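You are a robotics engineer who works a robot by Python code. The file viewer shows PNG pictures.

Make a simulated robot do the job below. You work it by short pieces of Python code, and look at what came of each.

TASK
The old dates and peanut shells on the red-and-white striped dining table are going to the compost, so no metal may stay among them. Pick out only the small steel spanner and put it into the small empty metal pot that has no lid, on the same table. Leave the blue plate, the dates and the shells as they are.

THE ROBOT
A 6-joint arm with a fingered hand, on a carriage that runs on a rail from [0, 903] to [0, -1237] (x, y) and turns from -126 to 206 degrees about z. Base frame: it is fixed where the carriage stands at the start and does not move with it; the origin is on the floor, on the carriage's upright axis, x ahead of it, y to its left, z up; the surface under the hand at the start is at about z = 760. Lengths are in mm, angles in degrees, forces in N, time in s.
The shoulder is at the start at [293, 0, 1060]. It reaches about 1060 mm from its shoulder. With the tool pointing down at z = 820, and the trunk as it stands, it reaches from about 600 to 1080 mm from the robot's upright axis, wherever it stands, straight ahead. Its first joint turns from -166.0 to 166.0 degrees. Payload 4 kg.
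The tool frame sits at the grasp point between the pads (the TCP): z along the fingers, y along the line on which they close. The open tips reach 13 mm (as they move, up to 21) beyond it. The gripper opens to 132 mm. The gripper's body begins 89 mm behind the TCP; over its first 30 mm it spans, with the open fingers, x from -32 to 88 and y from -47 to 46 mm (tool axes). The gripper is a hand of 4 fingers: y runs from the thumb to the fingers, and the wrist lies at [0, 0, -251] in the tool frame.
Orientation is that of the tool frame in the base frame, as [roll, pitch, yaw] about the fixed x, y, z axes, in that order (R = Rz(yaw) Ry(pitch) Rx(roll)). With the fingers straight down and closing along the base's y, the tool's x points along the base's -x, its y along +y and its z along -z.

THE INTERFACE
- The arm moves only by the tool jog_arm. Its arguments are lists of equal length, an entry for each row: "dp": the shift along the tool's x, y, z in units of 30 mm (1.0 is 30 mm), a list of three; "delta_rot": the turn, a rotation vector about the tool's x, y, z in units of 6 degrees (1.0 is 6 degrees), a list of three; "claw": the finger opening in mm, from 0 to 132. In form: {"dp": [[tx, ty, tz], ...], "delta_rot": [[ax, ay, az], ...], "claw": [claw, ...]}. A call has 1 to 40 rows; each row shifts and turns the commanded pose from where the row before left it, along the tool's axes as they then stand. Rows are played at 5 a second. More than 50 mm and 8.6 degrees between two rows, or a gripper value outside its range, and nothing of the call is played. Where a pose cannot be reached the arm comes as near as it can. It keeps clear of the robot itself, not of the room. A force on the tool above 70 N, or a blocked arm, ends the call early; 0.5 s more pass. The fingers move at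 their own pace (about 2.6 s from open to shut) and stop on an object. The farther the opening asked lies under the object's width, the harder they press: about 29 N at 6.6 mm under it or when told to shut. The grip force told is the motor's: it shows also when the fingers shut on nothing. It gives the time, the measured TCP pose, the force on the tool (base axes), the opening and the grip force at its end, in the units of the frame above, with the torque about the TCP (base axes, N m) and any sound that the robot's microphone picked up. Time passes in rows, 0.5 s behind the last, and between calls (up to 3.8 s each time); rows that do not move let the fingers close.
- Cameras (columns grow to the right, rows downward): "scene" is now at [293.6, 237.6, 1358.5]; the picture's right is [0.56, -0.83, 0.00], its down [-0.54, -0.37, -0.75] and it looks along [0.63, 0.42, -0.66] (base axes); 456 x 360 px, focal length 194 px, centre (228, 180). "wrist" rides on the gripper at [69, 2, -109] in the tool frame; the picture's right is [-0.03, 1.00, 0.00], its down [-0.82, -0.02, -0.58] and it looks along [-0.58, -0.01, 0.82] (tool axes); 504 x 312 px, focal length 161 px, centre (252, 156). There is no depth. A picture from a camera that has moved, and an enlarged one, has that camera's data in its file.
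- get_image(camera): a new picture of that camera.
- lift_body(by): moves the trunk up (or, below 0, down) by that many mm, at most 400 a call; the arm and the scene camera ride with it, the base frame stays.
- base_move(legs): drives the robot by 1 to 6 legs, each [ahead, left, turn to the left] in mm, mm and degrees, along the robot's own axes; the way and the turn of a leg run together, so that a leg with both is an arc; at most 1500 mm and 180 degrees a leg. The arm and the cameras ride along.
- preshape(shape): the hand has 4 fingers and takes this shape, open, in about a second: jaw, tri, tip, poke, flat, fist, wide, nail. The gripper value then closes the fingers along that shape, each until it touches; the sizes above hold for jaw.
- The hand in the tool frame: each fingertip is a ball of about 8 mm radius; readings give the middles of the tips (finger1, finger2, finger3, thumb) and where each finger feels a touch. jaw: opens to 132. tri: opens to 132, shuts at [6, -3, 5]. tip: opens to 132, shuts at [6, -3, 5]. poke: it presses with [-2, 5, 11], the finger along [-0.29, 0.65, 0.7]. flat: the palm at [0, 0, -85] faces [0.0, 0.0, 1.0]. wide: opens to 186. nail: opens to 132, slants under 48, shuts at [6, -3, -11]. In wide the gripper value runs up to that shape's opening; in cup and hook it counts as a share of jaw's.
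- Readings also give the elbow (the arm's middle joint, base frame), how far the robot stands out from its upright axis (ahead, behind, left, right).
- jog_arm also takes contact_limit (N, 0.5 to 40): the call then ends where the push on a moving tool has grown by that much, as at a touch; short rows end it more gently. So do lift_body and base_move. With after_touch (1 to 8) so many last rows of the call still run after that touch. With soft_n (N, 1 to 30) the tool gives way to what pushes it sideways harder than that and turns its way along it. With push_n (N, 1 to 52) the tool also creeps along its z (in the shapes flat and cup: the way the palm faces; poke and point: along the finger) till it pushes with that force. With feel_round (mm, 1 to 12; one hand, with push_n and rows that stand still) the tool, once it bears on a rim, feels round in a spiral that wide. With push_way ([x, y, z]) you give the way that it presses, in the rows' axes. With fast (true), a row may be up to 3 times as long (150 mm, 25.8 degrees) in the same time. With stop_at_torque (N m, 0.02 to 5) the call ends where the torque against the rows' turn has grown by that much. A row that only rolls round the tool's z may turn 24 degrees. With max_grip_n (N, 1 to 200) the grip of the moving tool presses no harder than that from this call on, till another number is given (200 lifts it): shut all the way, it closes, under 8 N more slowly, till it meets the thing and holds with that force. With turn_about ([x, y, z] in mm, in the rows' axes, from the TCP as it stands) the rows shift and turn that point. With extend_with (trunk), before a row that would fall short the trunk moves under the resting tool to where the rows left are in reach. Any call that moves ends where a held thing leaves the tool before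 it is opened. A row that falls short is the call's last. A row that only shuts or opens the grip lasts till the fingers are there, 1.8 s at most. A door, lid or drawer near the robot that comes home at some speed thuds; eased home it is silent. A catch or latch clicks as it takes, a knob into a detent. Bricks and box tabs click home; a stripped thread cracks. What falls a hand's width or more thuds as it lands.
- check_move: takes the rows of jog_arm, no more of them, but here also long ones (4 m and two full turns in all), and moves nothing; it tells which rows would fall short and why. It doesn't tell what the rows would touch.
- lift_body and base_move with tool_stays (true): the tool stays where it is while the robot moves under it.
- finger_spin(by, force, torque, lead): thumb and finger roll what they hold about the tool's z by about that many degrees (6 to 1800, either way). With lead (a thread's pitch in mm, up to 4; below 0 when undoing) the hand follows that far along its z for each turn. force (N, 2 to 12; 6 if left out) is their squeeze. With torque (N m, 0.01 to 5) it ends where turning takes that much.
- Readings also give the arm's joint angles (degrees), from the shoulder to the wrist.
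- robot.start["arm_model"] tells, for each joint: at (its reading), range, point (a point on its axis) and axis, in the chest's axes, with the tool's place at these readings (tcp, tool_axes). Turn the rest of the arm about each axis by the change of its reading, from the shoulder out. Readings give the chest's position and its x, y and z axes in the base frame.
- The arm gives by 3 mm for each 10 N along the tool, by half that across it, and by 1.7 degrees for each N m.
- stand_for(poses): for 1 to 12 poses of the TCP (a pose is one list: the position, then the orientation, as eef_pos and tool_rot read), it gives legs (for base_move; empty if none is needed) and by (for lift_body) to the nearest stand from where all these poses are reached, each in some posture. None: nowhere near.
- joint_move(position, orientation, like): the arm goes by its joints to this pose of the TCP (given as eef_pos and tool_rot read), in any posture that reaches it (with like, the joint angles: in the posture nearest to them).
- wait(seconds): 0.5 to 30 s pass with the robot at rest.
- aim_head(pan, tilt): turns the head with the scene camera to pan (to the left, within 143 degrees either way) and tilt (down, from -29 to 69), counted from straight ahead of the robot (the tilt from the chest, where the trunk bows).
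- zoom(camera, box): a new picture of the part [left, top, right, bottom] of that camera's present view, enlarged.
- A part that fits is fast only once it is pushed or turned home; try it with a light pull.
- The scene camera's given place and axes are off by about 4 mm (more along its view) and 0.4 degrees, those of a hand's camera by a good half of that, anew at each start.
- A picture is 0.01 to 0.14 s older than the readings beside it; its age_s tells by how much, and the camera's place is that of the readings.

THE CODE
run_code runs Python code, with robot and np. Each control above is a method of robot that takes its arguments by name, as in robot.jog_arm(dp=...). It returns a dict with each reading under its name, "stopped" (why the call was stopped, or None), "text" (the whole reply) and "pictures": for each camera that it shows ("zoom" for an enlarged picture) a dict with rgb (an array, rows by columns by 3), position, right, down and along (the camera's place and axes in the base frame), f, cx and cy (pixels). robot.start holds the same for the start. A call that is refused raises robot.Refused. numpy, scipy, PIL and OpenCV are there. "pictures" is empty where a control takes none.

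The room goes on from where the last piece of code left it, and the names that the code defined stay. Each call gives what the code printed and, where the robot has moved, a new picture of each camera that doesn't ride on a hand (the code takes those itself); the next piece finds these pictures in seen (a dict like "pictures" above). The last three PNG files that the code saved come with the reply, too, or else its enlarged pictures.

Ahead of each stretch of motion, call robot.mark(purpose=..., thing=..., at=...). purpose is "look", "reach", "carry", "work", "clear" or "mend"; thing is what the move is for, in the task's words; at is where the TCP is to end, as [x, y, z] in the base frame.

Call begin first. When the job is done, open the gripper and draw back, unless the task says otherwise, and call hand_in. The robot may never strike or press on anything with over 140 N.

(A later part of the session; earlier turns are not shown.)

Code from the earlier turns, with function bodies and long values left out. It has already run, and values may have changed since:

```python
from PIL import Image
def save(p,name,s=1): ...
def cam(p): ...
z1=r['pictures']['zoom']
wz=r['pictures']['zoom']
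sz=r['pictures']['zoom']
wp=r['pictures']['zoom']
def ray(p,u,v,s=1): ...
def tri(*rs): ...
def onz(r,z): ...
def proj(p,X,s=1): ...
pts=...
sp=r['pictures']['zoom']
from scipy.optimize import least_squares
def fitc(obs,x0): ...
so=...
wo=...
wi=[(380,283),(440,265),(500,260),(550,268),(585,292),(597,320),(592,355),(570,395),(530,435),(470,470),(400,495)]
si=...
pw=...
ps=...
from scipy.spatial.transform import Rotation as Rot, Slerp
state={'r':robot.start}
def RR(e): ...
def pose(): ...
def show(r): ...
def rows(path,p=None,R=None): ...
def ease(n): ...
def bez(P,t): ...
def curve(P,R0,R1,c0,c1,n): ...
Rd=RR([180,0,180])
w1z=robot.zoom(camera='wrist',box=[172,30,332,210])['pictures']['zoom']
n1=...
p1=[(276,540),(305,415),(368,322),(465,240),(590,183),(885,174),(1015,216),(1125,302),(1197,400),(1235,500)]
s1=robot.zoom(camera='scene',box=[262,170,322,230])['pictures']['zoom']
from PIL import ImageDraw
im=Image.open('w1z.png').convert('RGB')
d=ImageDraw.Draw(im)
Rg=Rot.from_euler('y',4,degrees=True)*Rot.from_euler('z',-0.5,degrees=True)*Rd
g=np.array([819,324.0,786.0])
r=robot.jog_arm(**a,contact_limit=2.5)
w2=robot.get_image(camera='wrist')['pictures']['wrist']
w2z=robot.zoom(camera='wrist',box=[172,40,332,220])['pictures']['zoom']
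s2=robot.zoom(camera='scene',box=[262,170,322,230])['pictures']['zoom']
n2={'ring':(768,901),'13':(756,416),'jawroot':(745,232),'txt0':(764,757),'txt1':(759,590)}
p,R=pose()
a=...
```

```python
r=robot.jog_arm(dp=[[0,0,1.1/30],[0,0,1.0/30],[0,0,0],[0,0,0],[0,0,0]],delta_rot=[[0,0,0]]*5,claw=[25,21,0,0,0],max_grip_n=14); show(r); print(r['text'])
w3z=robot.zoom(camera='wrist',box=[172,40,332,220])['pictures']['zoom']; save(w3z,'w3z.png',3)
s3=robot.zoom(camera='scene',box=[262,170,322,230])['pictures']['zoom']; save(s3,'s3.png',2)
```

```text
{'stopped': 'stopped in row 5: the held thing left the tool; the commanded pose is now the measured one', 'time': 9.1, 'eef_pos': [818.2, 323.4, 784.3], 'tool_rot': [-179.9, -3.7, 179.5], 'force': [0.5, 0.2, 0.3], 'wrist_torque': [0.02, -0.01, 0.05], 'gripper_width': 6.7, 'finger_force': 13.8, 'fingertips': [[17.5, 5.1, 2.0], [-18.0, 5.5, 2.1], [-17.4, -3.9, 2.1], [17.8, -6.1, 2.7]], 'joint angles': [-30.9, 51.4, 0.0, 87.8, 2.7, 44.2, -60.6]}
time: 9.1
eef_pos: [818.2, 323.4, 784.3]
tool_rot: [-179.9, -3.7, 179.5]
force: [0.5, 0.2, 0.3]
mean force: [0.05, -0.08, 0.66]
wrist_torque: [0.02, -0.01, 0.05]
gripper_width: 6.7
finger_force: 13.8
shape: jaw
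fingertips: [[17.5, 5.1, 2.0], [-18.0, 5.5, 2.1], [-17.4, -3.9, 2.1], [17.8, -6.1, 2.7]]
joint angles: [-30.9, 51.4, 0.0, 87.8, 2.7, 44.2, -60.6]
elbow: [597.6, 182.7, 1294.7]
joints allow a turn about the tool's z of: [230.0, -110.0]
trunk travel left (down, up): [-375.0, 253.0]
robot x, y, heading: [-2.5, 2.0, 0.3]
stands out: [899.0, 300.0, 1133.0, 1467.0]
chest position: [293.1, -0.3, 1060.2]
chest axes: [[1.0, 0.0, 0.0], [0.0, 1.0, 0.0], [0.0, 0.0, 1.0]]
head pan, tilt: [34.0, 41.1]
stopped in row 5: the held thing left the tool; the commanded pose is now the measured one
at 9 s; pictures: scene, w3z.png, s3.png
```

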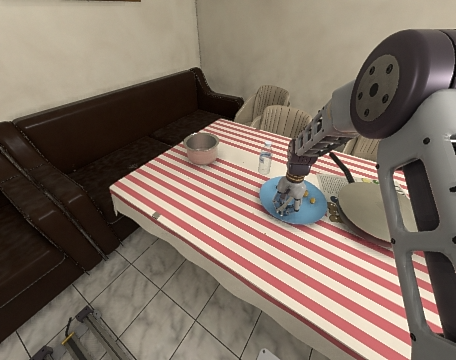

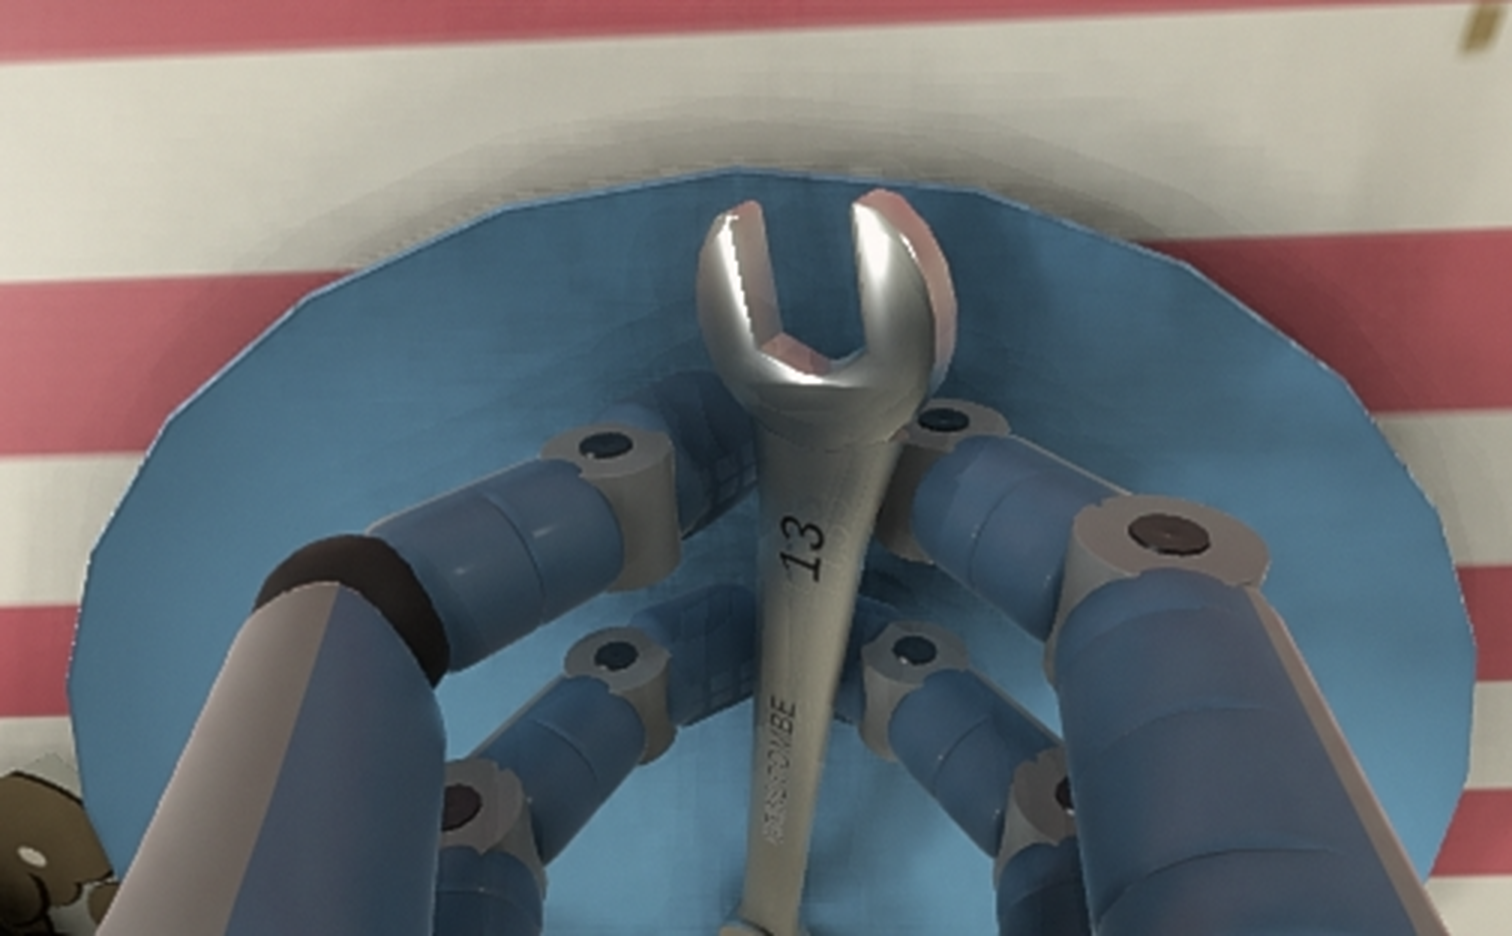

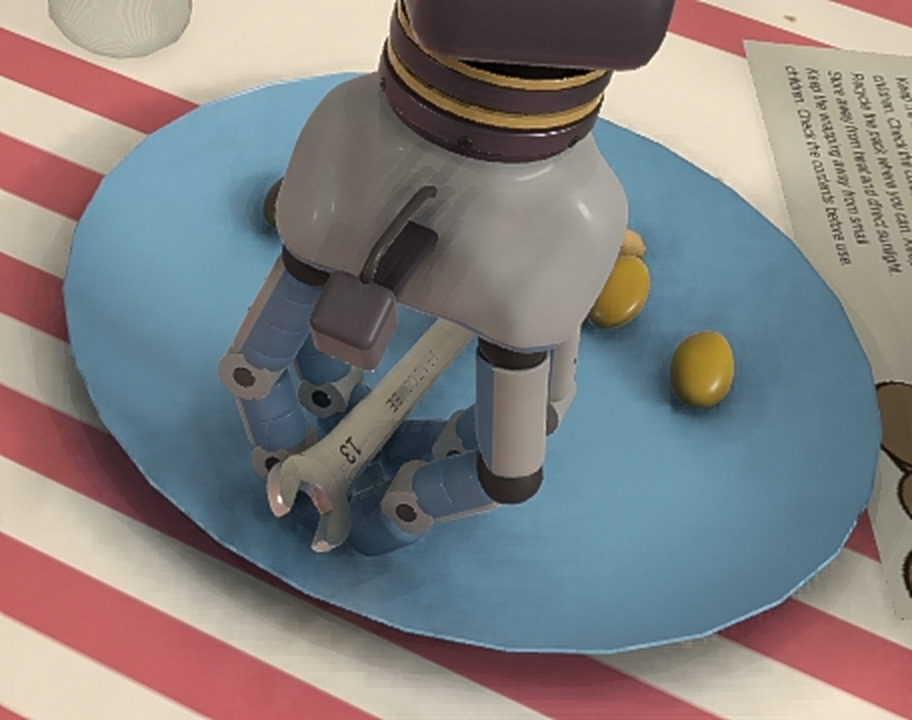

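```python
r=robot.get_image(camera='wrist'); w4=r['pictures']['wrist']; save(w4,'w4.png',3); print(r['text'])
w4z=robot.zoom(camera='wrist',box=[172,70,332,270])['pictures']['zoom']; save(w4z,'w4z.png',3)
s4=robot.zoom(camera='scene',box=[268,184,312,224])['pictures']['zoom']; save(s4,'s4.png',2)
```

```text
taken
at 9 s; pictures: w4.png, w4z.png, s4.png
```

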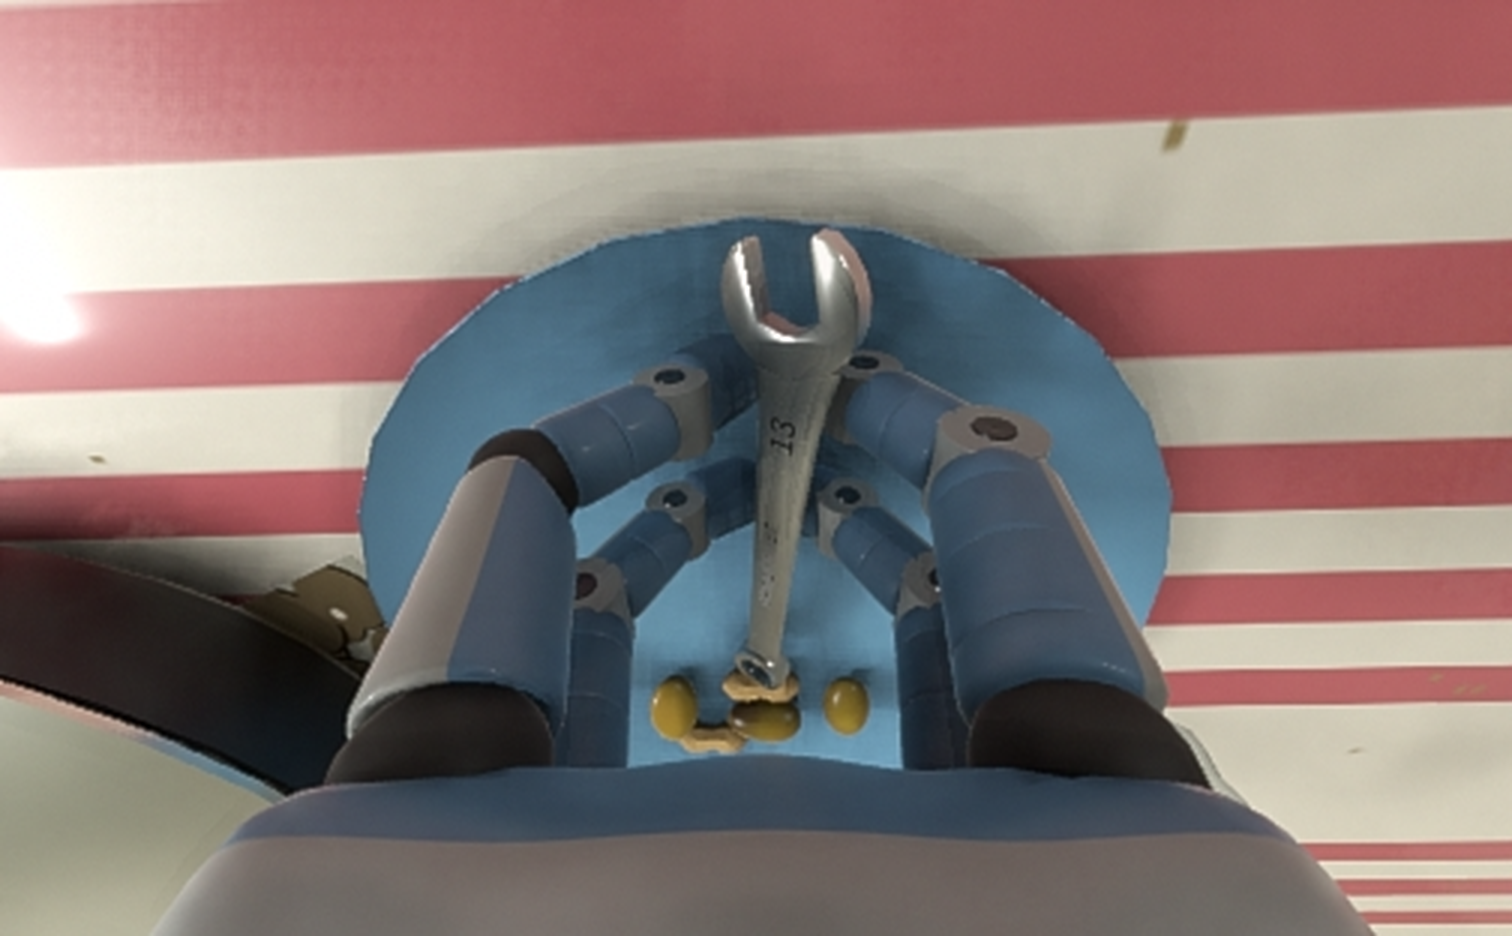

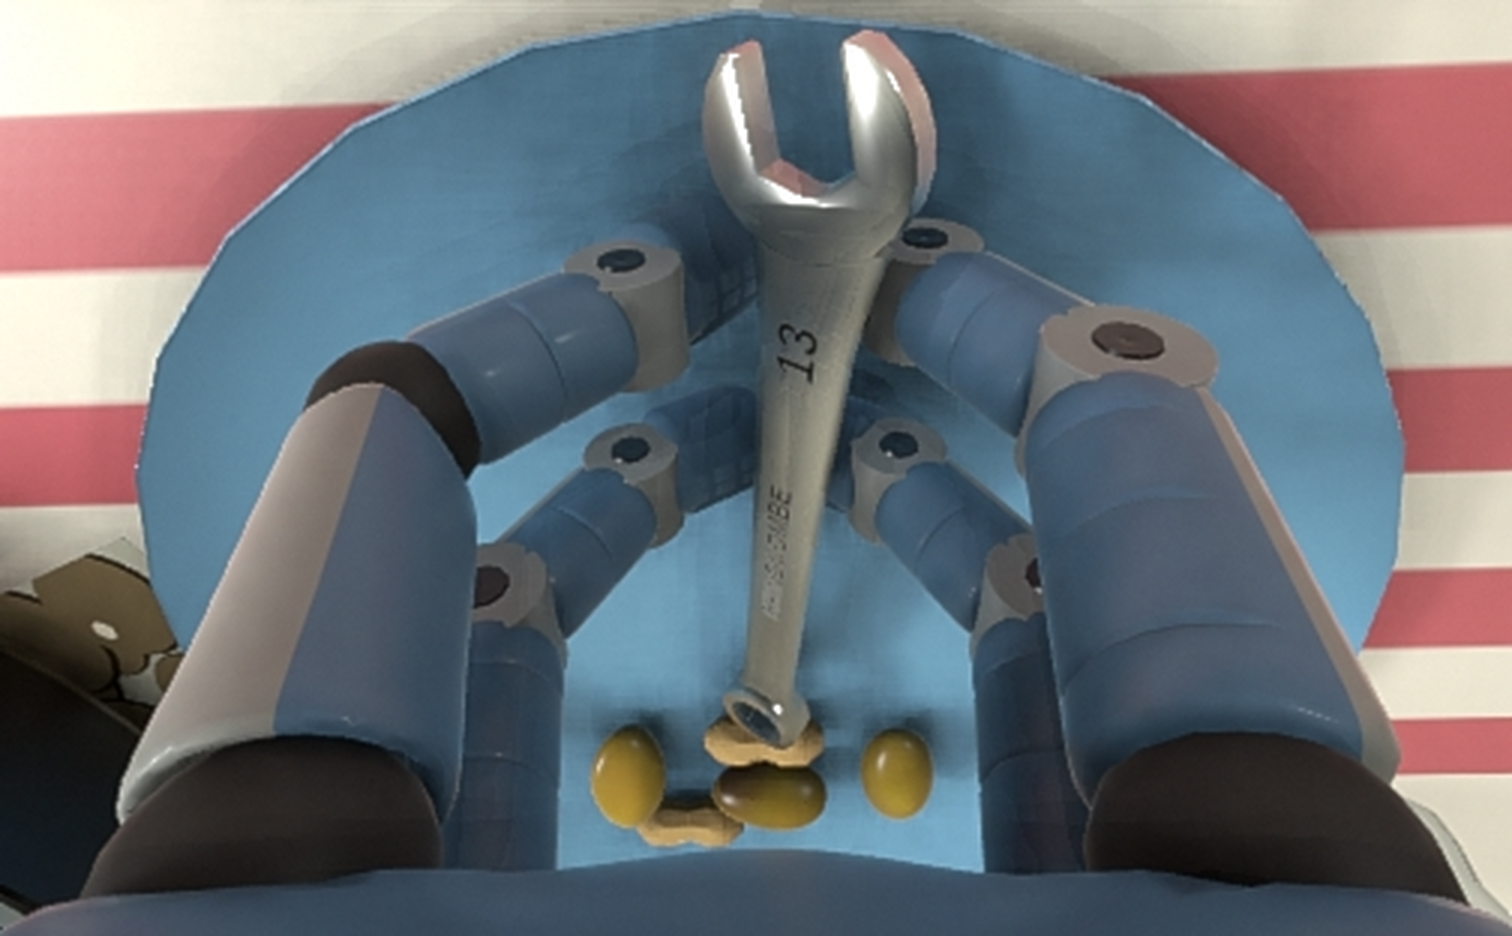

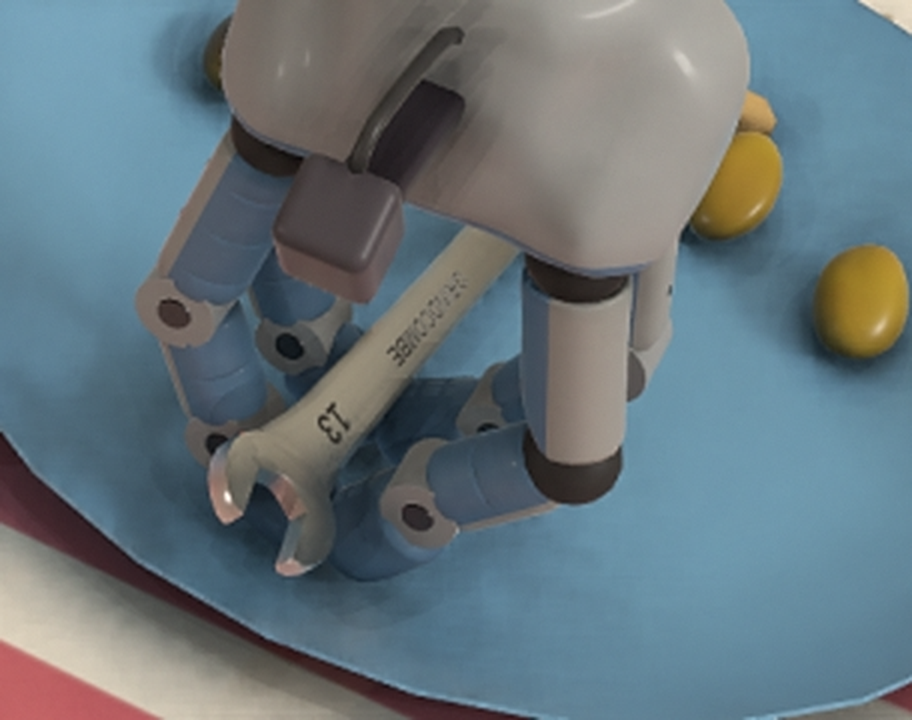

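```python
known={}
for k in n1:
    rs=[ray(wz,*pts[k][0],2),ray(w1z,*n1[k],3)]
    if k in n2: rs.append(ray(w2z,*n2[k],3))
    known[k]=tri(*rs)[0]
obs=[(sz,np.array(pts[k][1])/2,known[k]) for k in ('ring','13','txt0','txt1','date2','date3','date4','nut')]
obs.append((z1,np.array([12,247]),np.array([753,424.7,759.3])))
def corr(p,x):
    q=dict(p); Q=Rot.from_rotvec(np.radians(x[3:6])); q['position']=np.array(p['position'])+x[:3]
    for k in('right','down','along'): q[k]=Q.apply(p[k])
    return q
def res(x):
    o=[]
    for p,uv,X in obs: o+=list((proj(corr(p,x),X)-uv)/p['f']*800/1.0)
    return o+list(x[:3]/4)+list(x[3:]/0.4)
f=least_squares(res,np.zeros(6)); xs=f.x; print(xs.round(2),np.round(f.fun,1))
p,R=pose()
for k,a,b in [('13',(798,352),(334,424)),('txt1',(781,488),(396,362)),('txt0',(770,617),(458,275))]:
    X,e=tri(ray(w4z,*a,3),ray(corr(s4,xs),*b,2)); print(k,X,e,R.inv().apply(X-p).round(1))
print('outer',fitc([(corr(sp,xs),so,2),(wp,wo,2)],[850,800,850,90]))
print('inner',fitc([(corr(sp,xs),si,2),(wp,wi,2)],[850,800,850,70]))
for z in (772,776,780,785,790): print(onz(ray(w4z,755,718,3),z))
```

```text
[ 1.25 -0.94 -1.27 -0.17  0.13 -0.19] [-0.1  0.8  0.1 -0.   0.4 -0.  -0.5 -0.6  0.4  0.1  0.3  0.6 -0.4 -0.6
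 -0.2 -0.2  0.1  0.   0.3 -0.2 -0.3 -0.4  0.3 -0.5]
13 [809.  330.4 798.9] [0.2, 0.2] [ 10.2   6.9 -14. ]
txt1 [840.6 327.4 790.7] [0.1, 0.1] [-21.9   4.2  -7.8]
txt0 [866.8 324.6 796.5] [0.1, 0.1] [-47.7   1.6 -15.3]
outer (array([936.6, 825.7, 861.7,  91.2]), np.float64(2.41))
inner (array([942.8, 832.1, 852.6,  77.5]), np.float64(2.73))
[931.  319.2 772. ]
[925.5 319.5 776. ]
[920.  319.7 780. ]
[913.1 320.  785. ]
[906.2 320.3 790. ]
at 9 s; pictures: none, as the robot has not moved
```

```python
robot.mark(purpose='mend',thing='small steel spanner',at=[818,323,785])
cl=[4,7.5,11,14.5,18,21.5,25,28.5]
r=robot.jog_arm(dp=[[0,0,0]]*len(cl),delta_rot=[[0,0,0]]*len(cl),claw=cl); show(r); print(r['text'])
w5z=robot.zoom(camera='wrist',box=[172,50,332,250])['pictures']['zoom']; save(w5z,'w5z.png',3)
s5=robot.zoom(camera='scene',box=[268,184,312,224])['pictures']['zoom']; save(s5,'s5.png',2)
```

```text
{'stopped': None, 'time': 11.7, 'eef_pos': [819.1, 323.4, 783.3], 'tool_rot': [-179.9, -3.7, 179.5], 'force': [1.0, -1.7, 1.0], 'wrist_torque': [0.03, 0.07, 0.03], 'gripper_width': 28.9, 'finger_force': 0.1, 'fingertips': [[17.4, 22.2, 4.8], [-17.8, 22.3, 5.5], [-18.1, -21.5, 5.3], [18.0, -21.6, 5.2]], 'joint angles': [-30.9, 51.3, 0.0, 87.8, 2.7, 44.3, -60.6]}
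time: 11.7
eef_pos: [819.1, 323.4, 783.3]
tool_rot: [-179.9, -3.7, 179.5]
force: [1.0, -1.7, 1.0]
mean force: [0.04, 0.12, -0.01]
wrist_torque: [0.03, 0.07, 0.03]
gripper_width: 28.9
finger_force: 0.1
shape: jaw
fingertips: [[17.4, 22.2, 4.8], [-17.8, 22.3, 5.5], [-18.1, -21.5, 5.3], [18.0, -21.6, 5.2]]
touch: [[23.0, 21.0, 13.8], -, -, -]
joint angles: [-30.9, 51.3, 0.0, 87.8, 2.7, 44.3, -60.6]
elbow: [597.6, 182.7, 1294.7]
joints allow a turn about the tool's z of: [230.0, -110.0]
trunk travel left (down, up): [-375.0, 253.0]
robot x, y, heading: [-2.5, 2.0, 0.3]
stands out: [899.0, 300.0, 1133.0, 1467.0]
chest position: [293.0, -0.4, 1060.3]
chest axes: [[1.0, -0.0001, 0.0], [0.0001, 1.0, 0.0], [0.0, 0.0, 1.0]]
head pan, tilt: [34.0, 41.1]
at 12 s; pictures: scene, w5z.png, s5.png
```

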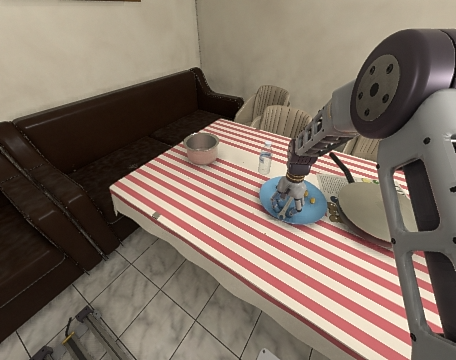

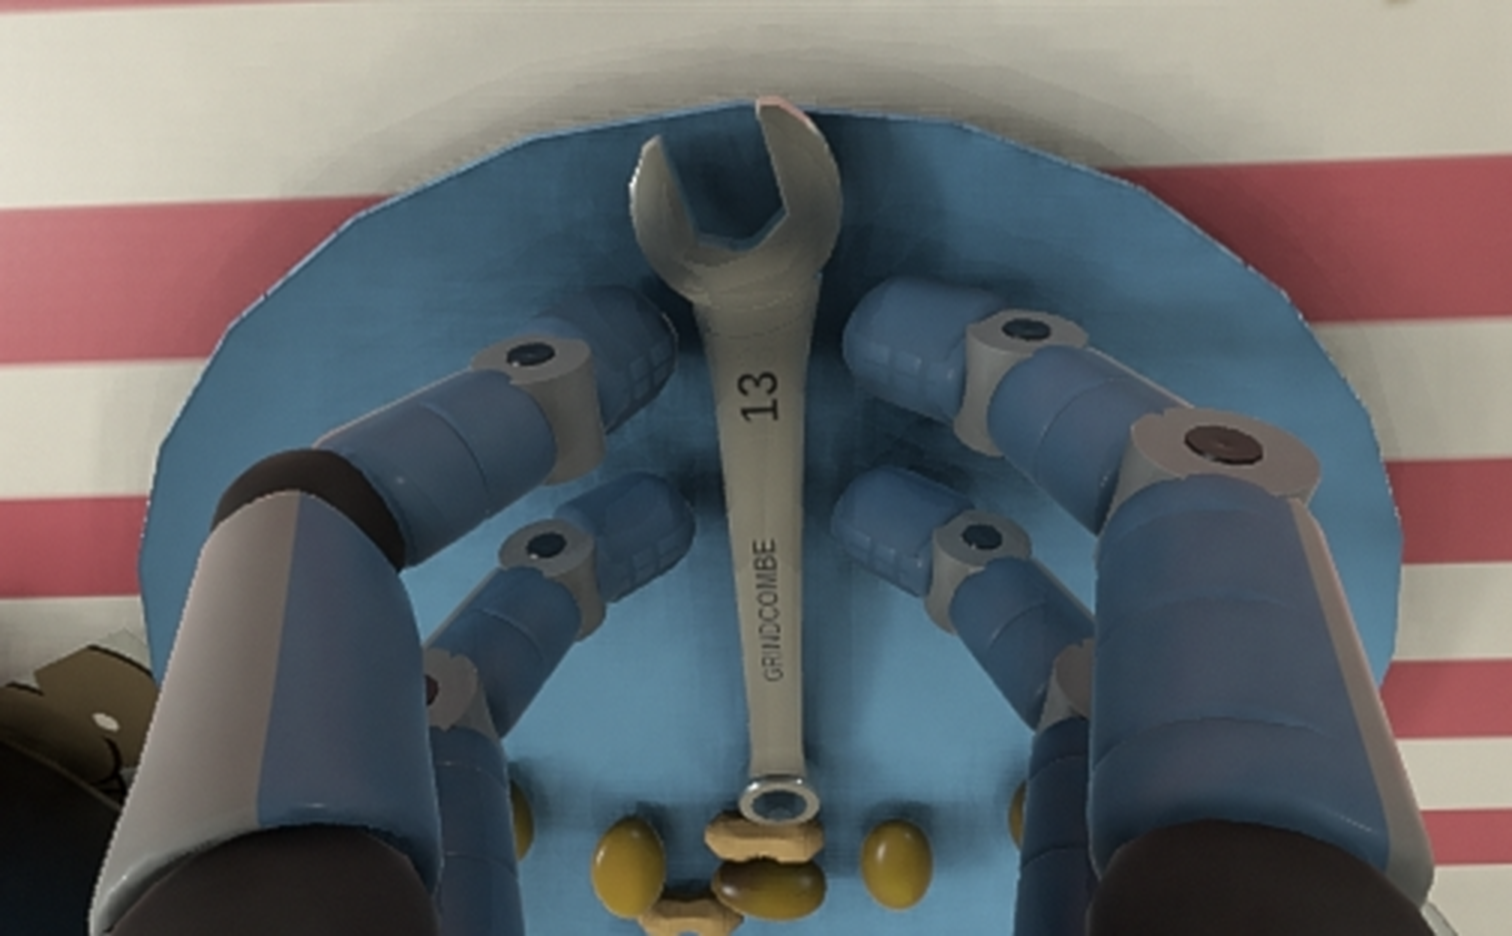

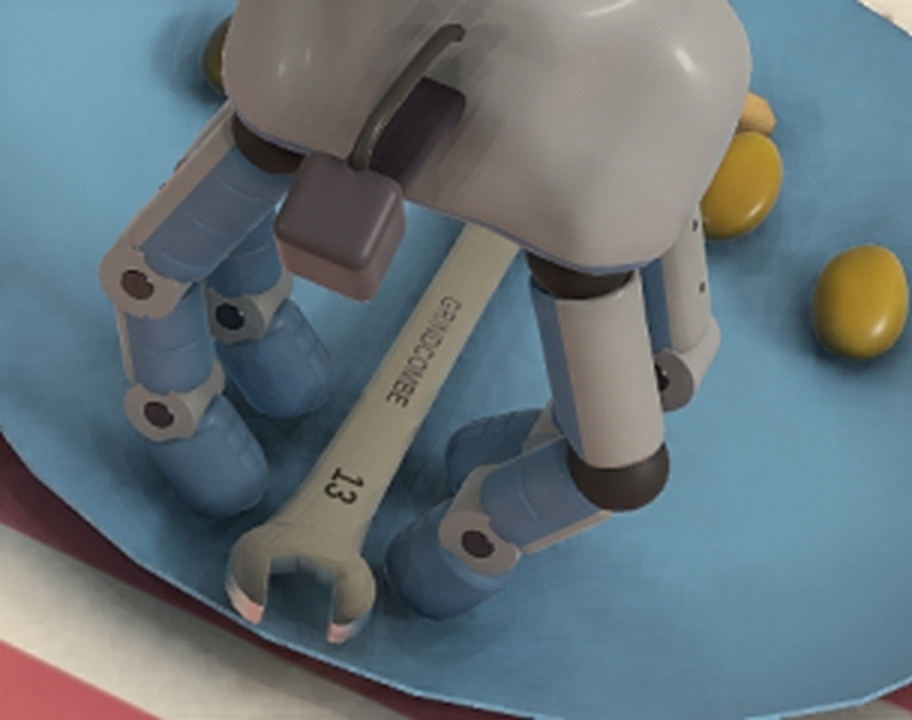

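```python
p,R=pose()
known['tipR']=tri(ray(wz,483,62,2),ray(w1z,765,92,3),ray(w2z,778,57,3))[0]
known['tipL']=tri(ray(wz,437,70,2),ray(w1z,683,120,3),ray(w2z,645,102,3))[0]
print(known)
ow={'13':(758,396),'txt1':(766,540),'txt0':(772,681),'ring':(779,802),'tipR':(770,105),'tipL':(654,142)}
os_={'13':(344,486),'txt1':(397,404),'txt0':(452,298)}
c0=np.array([830,324,781.])
def T(x,X): return Rot.from_rotvec(np.radians(x[3:])).apply(X-c0)+c0+x[:3]
def res(x):
    o=[]
    for k,uv in ow.items(): o+=list((proj(w5z,T(x,known[k]),3)-uv)/3)
    for k,uv in os_.items(): o+=list((proj(corr(s5,xs),T(x,known[k]),2)-uv)/3)
    o.append((T(x,known['ring'])[2]-known['ring'][2])/1.0)
    return o
f=least_squares(res,np.zeros(6)); print(f.x.round(1),np.round(f.fun,1))
for k in ow: X=T(f.x,known[k]); print(k,X.round(1),R.inv().apply(X-p).round(1))
s5b=robot.zoom(camera='wrist',box=[222,100,282,170])['pictures']['zoom']; save(s5b,'w5b.png',3)
```

```text
{'ring': array([914.1, 323.3, 774.3]), '13': array([797.1, 324.8, 784.7]), 'jawroot': array([772.1, 323.6, 788.1]), 'date2': array([951.4, 357.5, 775.9]), 'date3': array([960.7, 322.7, 775.2]), 'date4': array([946.8, 284.8, 780. ]), 'nut': array([933.4, 323.4, 774.7]), 'txt0': array([867.1, 323.9, 778.5]), 'txt1': array([827.4, 323.9, 782.8]), 'tipR': array([754.2, 328.9, 785.6]), 'tipL': array([758.2, 312.6, 783.1])}
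[11.1  0.1 -1.  -5.5 -0.6  1.9] [ 0.8 -0.  -0.2  0.5  0.9 -0.4  0.6  0.1  0.1 -0.8  0.2  0.4  0.9  0.8
  0.4 -0.6  1.3  0.6 -0.2]
13 [808.1 324.2 783.3] [11.   0.7  0.7]
txt1 [838.5 324.1 781.7] [-19.4   0.9   0.3]
txt0 [878.2 325.1 777.8] [-59.3   2.2   1.7]
ring [925.2 325.7 774.1] [-106.5    3.2    2.3]
tipR [765.1 326.9 783.4] [53.9  3.   3.4]
tipL [769.7 310.6 782.5] [ 49.2 -13.3   4. ]
at 12 s; pictures: w5b.png
```

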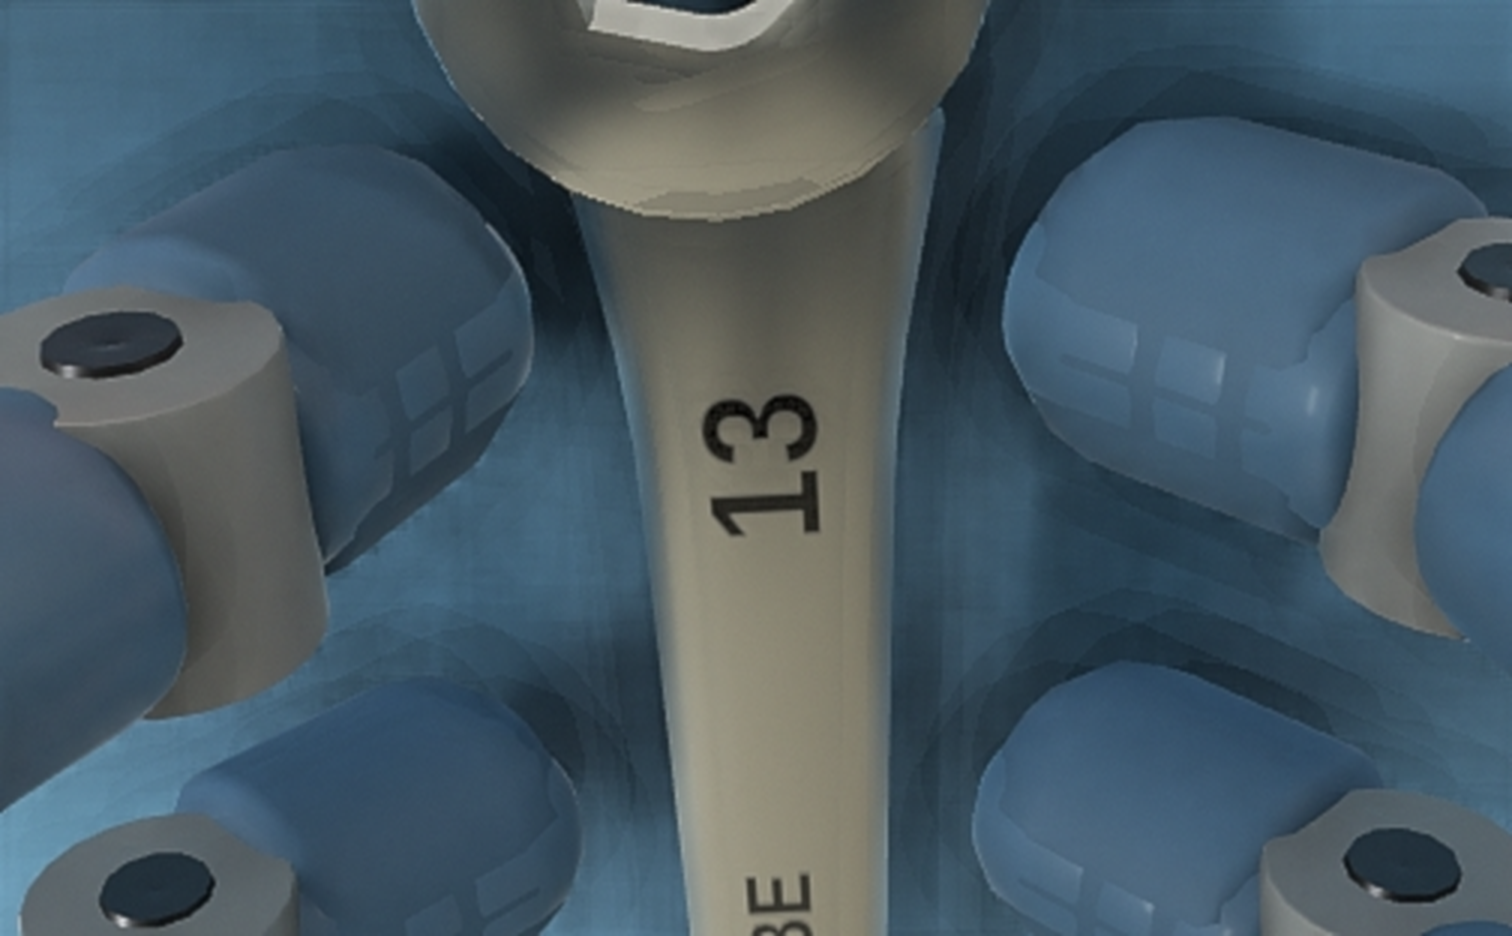

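```python
p,R=pose()
for u,v,x in [(535,305,18),(1003,305,17.4),(582,825,-18),(973,815,-17.8)]:
    o,d=ray(s5b,u,v,3); o=R.inv().apply(o-p); d=R.inv().apply(d); print((o+d*(x-o[0])/d[0]).round(1))
for v,a,b in [(305,612,912),(600,653,890),(825,672,890)]:
    for z in (1,):
        q=[]
        for u in (a,b):
            o,d=ray(s5b,u,v,3); o=R.inv().apply(o-p); d=R.inv().apply(d); q.append((o+d*(2.5-o[2])/d[2]).round(1))
        print(q)
```

```text
[ 18.  -12.9   7.7]
[17.4 14.6  7.5]
[-18.  -12.5   4.7]
[-17.8  13.7   4.7]
[array([20.1, -7.9,  2.5]), array([19.7,  8.9,  2.5])]
[array([ 0.8, -6.6,  2.5]), array([0.4, 7.9, 2.5])]
[array([-16.5,  -6.3,   2.5]), array([-16.9,   8. ,   2.5])]
at 12 s; pictures: none, as the robot has not moved
```

```python
robot.mark(purpose='mend',thing='small steel spanner',at=[829,324,787])
dp=[[-2/30,0.2/30,-2/30],[-4.5/30,0.2/30,-1.5/30],[-3.5/30,0.2/30,-0.5/30],[0,0,0],[0,0,0],[0,0,0]]
r=robot.jog_arm(dp=dp,delta_rot=[[0,0,0]]*6,claw=[28.5,25,21.5,0,0,0],max_grip_n=5); show(r); print(r['text'])
w6z=robot.zoom(camera='wrist',box=[172,50,332,250])['pictures']['zoom']; save(w6z,'w6z.png',3)
s6=robot.zoom(camera='scene',box=[268,184,312,224])['pictures']['zoom']; save(s6,'s6.png',2)
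```

```text
{'stopped': None, 'time': 13.9, 'eef_pos': [828.3, 325.1, 786.7], 'tool_rot': [-179.9, -3.7, 179.5], 'force': [0.7, -0.2, -0.6], 'wrist_torque': [0.04, -0.04, 0.0], 'gripper_width': 10.6, 'finger_force': 5.2, 'fingertips': [[18.4, 13.1, 5.1], [-18.4, 12.2, 5.0], [-16.8, -12.1, 5.3], [18.2, -13.3, 4.9]], 'joint angles': [-30.5, 51.9, 0.0, 85.9, 2.6, 45.5, -60.9]}
time: 13.9
eef_pos: [828.3, 325.1, 786.7]
tool_rot: [-179.9, -3.7, 179.5]
force: [0.7, -0.2, -0.6]
mean force: [-0.01, -0.03, 0.35]
wrist_torque: [0.04, -0.04, 0.0]
gripper_width: 10.6
finger_force: 5.2
shape: jaw
fingertips: [[18.4, 13.1, 5.1], [-18.4, 12.2, 5.0], [-16.8, -12.1, 5.3], [18.2, -13.3, 4.9]]
touch: [[18.8, 7.9, 5.4], [-18.0, 6.3, 7.2], [-17.9, -5.6, 7.2], [18.9, -6.8, 6.7]]
joint angles: [-30.5, 51.9, 0.0, 85.9, 2.6, 45.5, -60.9]
elbow: [601.3, 182.5, 1288.6]
joints allow a turn about the tool's z of: [230.0, -110.0]
trunk travel left (down, up): [-375.0, 253.0]
robot x, y, heading: [-2.5, 2.0, 0.3]
stands out: [908.0, 300.0, 1133.0, 1467.0]
chest position: [293.1, -0.3, 1060.2]
chest axes: [[1.0, 0.0, 0.0], [0.0, 1.0, 0.0], [0.0, 0.0, 1.0]]
head pan, tilt: [34.0, 41.1]
at 14 s; pictures: scene, w6z.png, s6.png
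```

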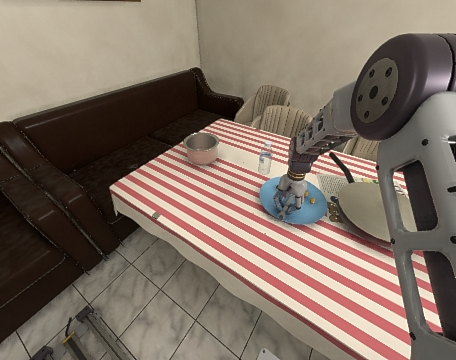

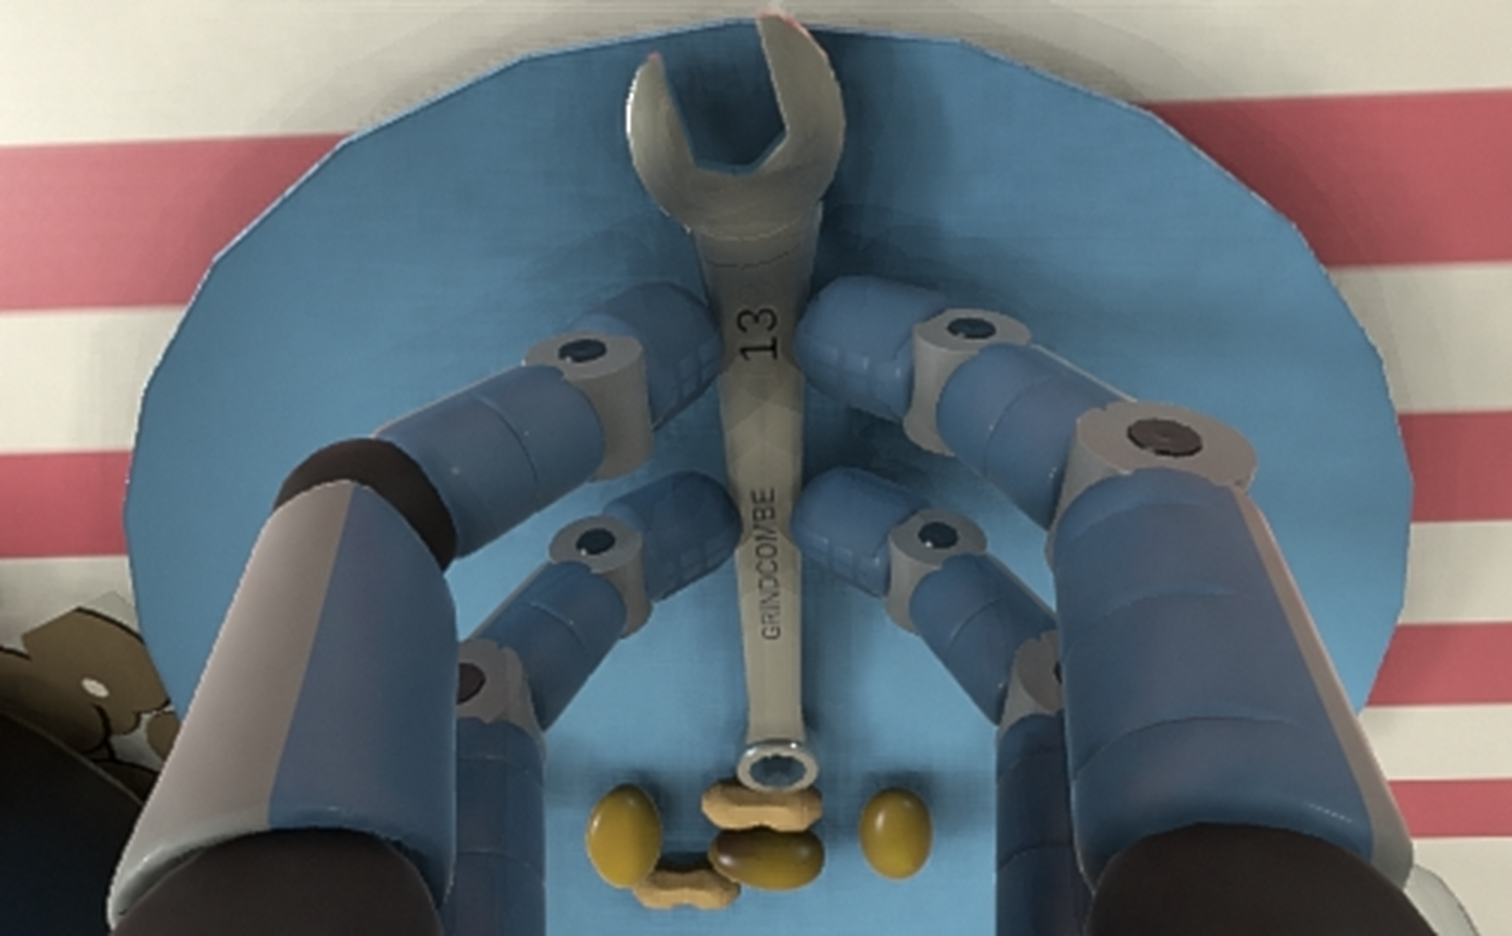

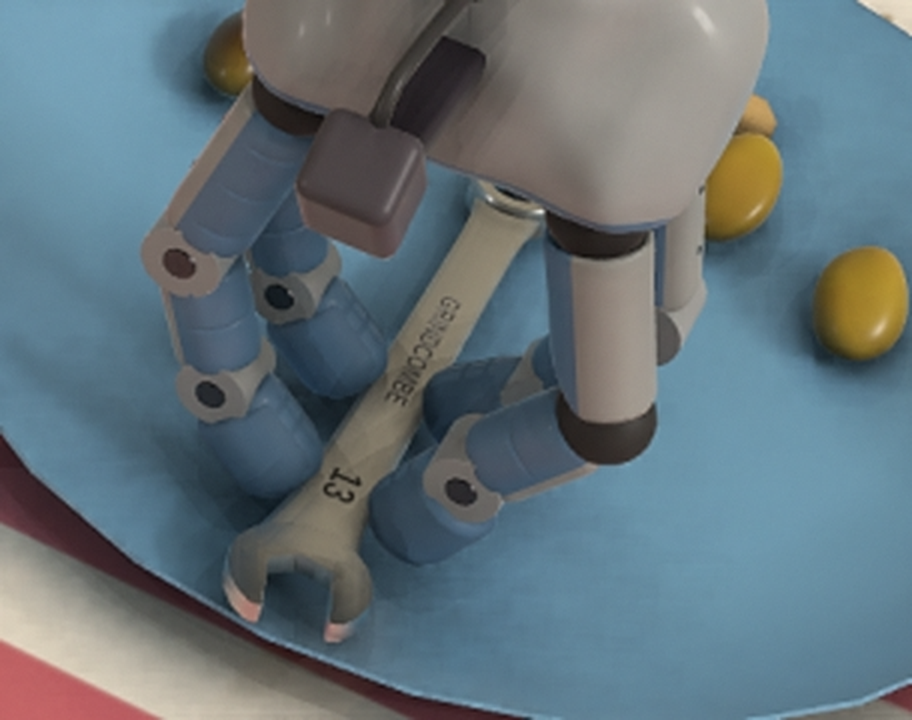

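```python
robot.mark(purpose='carry',thing='small steel spanner',at=[820,325,935])
p,R=pose()
path=[(p+[-0.3*i,0,z],R,0) for i,z in enumerate([2,6,12,20,28])]
r=robot.jog_arm(**rows(path)); show(r); print(r.get('touch'), r.get('mean force'))
w7z=robot.zoom(camera='wrist',box=[172,50,332,250])['pictures']['zoom']; save(w7z,'w7z.png',3)
ok = r['stopped'] is None and r['gripper_width']>9 and r.get('touch') is not None
print('held',ok)
```

```text
{'stopped': 'stopped in row 5: the held thing left the tool; the commanded pose is now the measured one', 'time': 15.2, 'eef_pos': [828.1, 322.9, 799.0], 'tool_rot': [-179.9, -3.7, 179.5], 'force': [-0.4, -0.2, -0.3], 'wrist_torque': [-0.02, -0.01, 0.01], 'gripper_width': 0.0, 'finger_force': 1.7, 'fingertips': [[18.4, 6.8, 5.3], [-17.1, 7.6, 4.5], [-18.0, -6.7, 5.7], [17.8, -6.8, 5.1]], 'joint angles': [-30.5, 50.8, 0.0, 86.1, 2.5, 46.5, -60.8]}
None None
held False
at 15 s; pictures: scene, w7z.png
```

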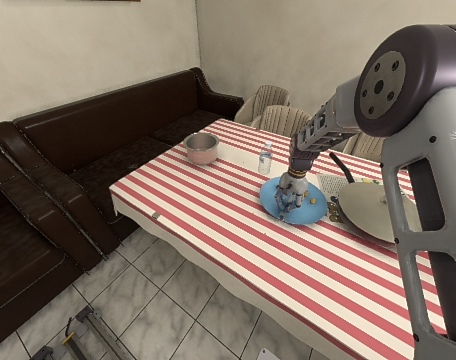

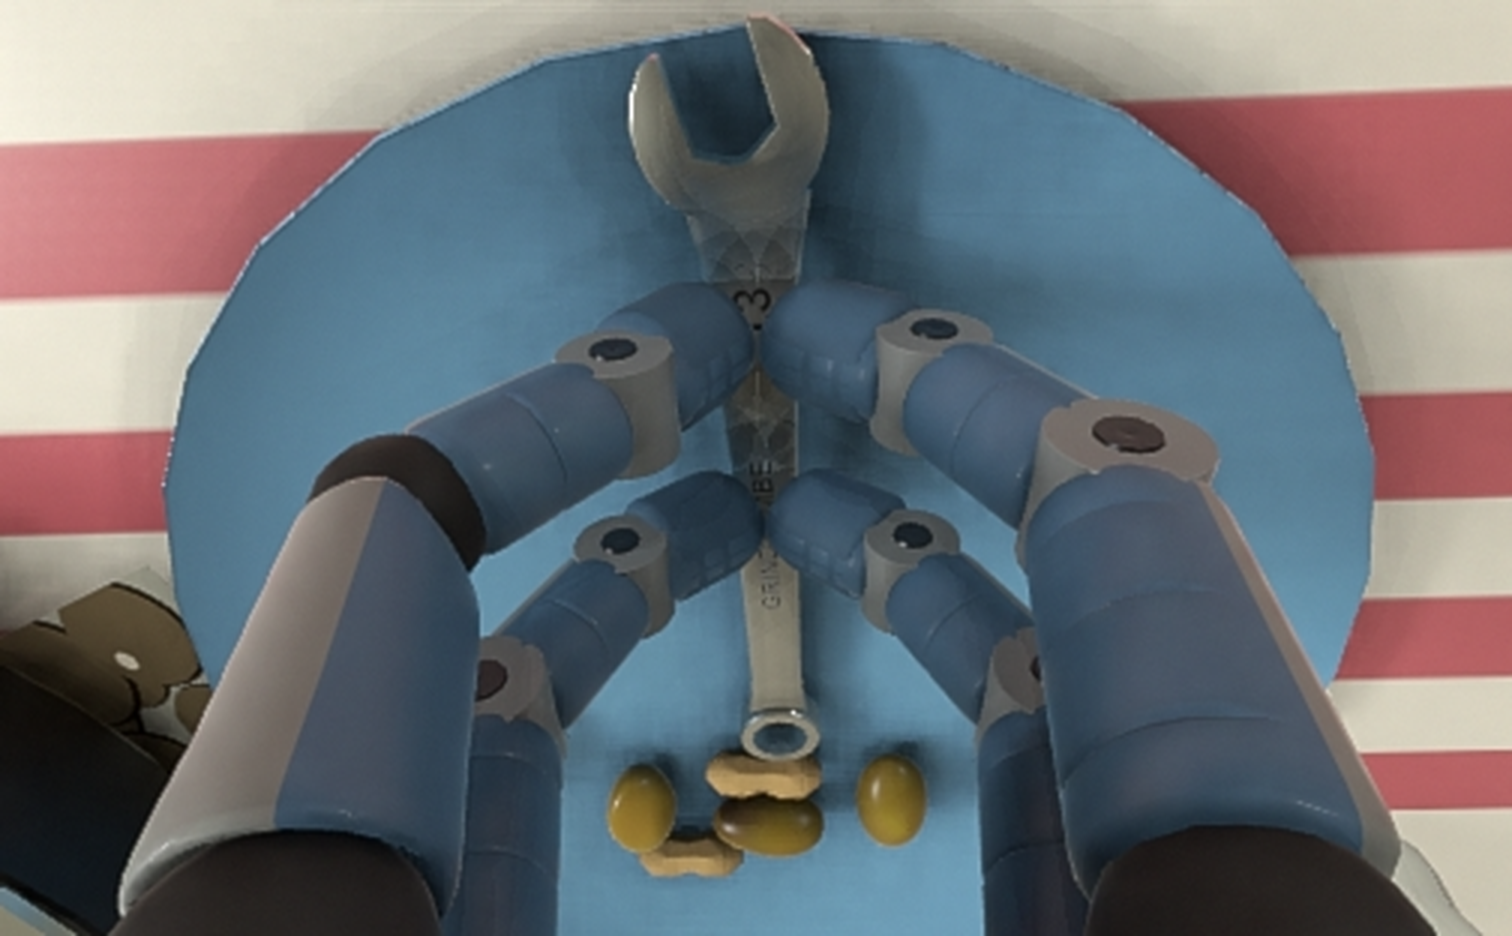

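```python
a=robot.zoom(camera='wrist',box=[222,105,284,145])['pictures']['zoom']; save(a,'a.png',3)
b=robot.zoom(camera='wrist',box=[222,140,284,180])['pictures']['zoom']; save(b,'b.png',3)
s7=robot.zoom(camera='scene',box=[268,184,312,224])['pictures']['zoom']; save(s7,'s7.png',3)
```

```text
at 15 s; pictures: a.png, b.png, s7.png
```

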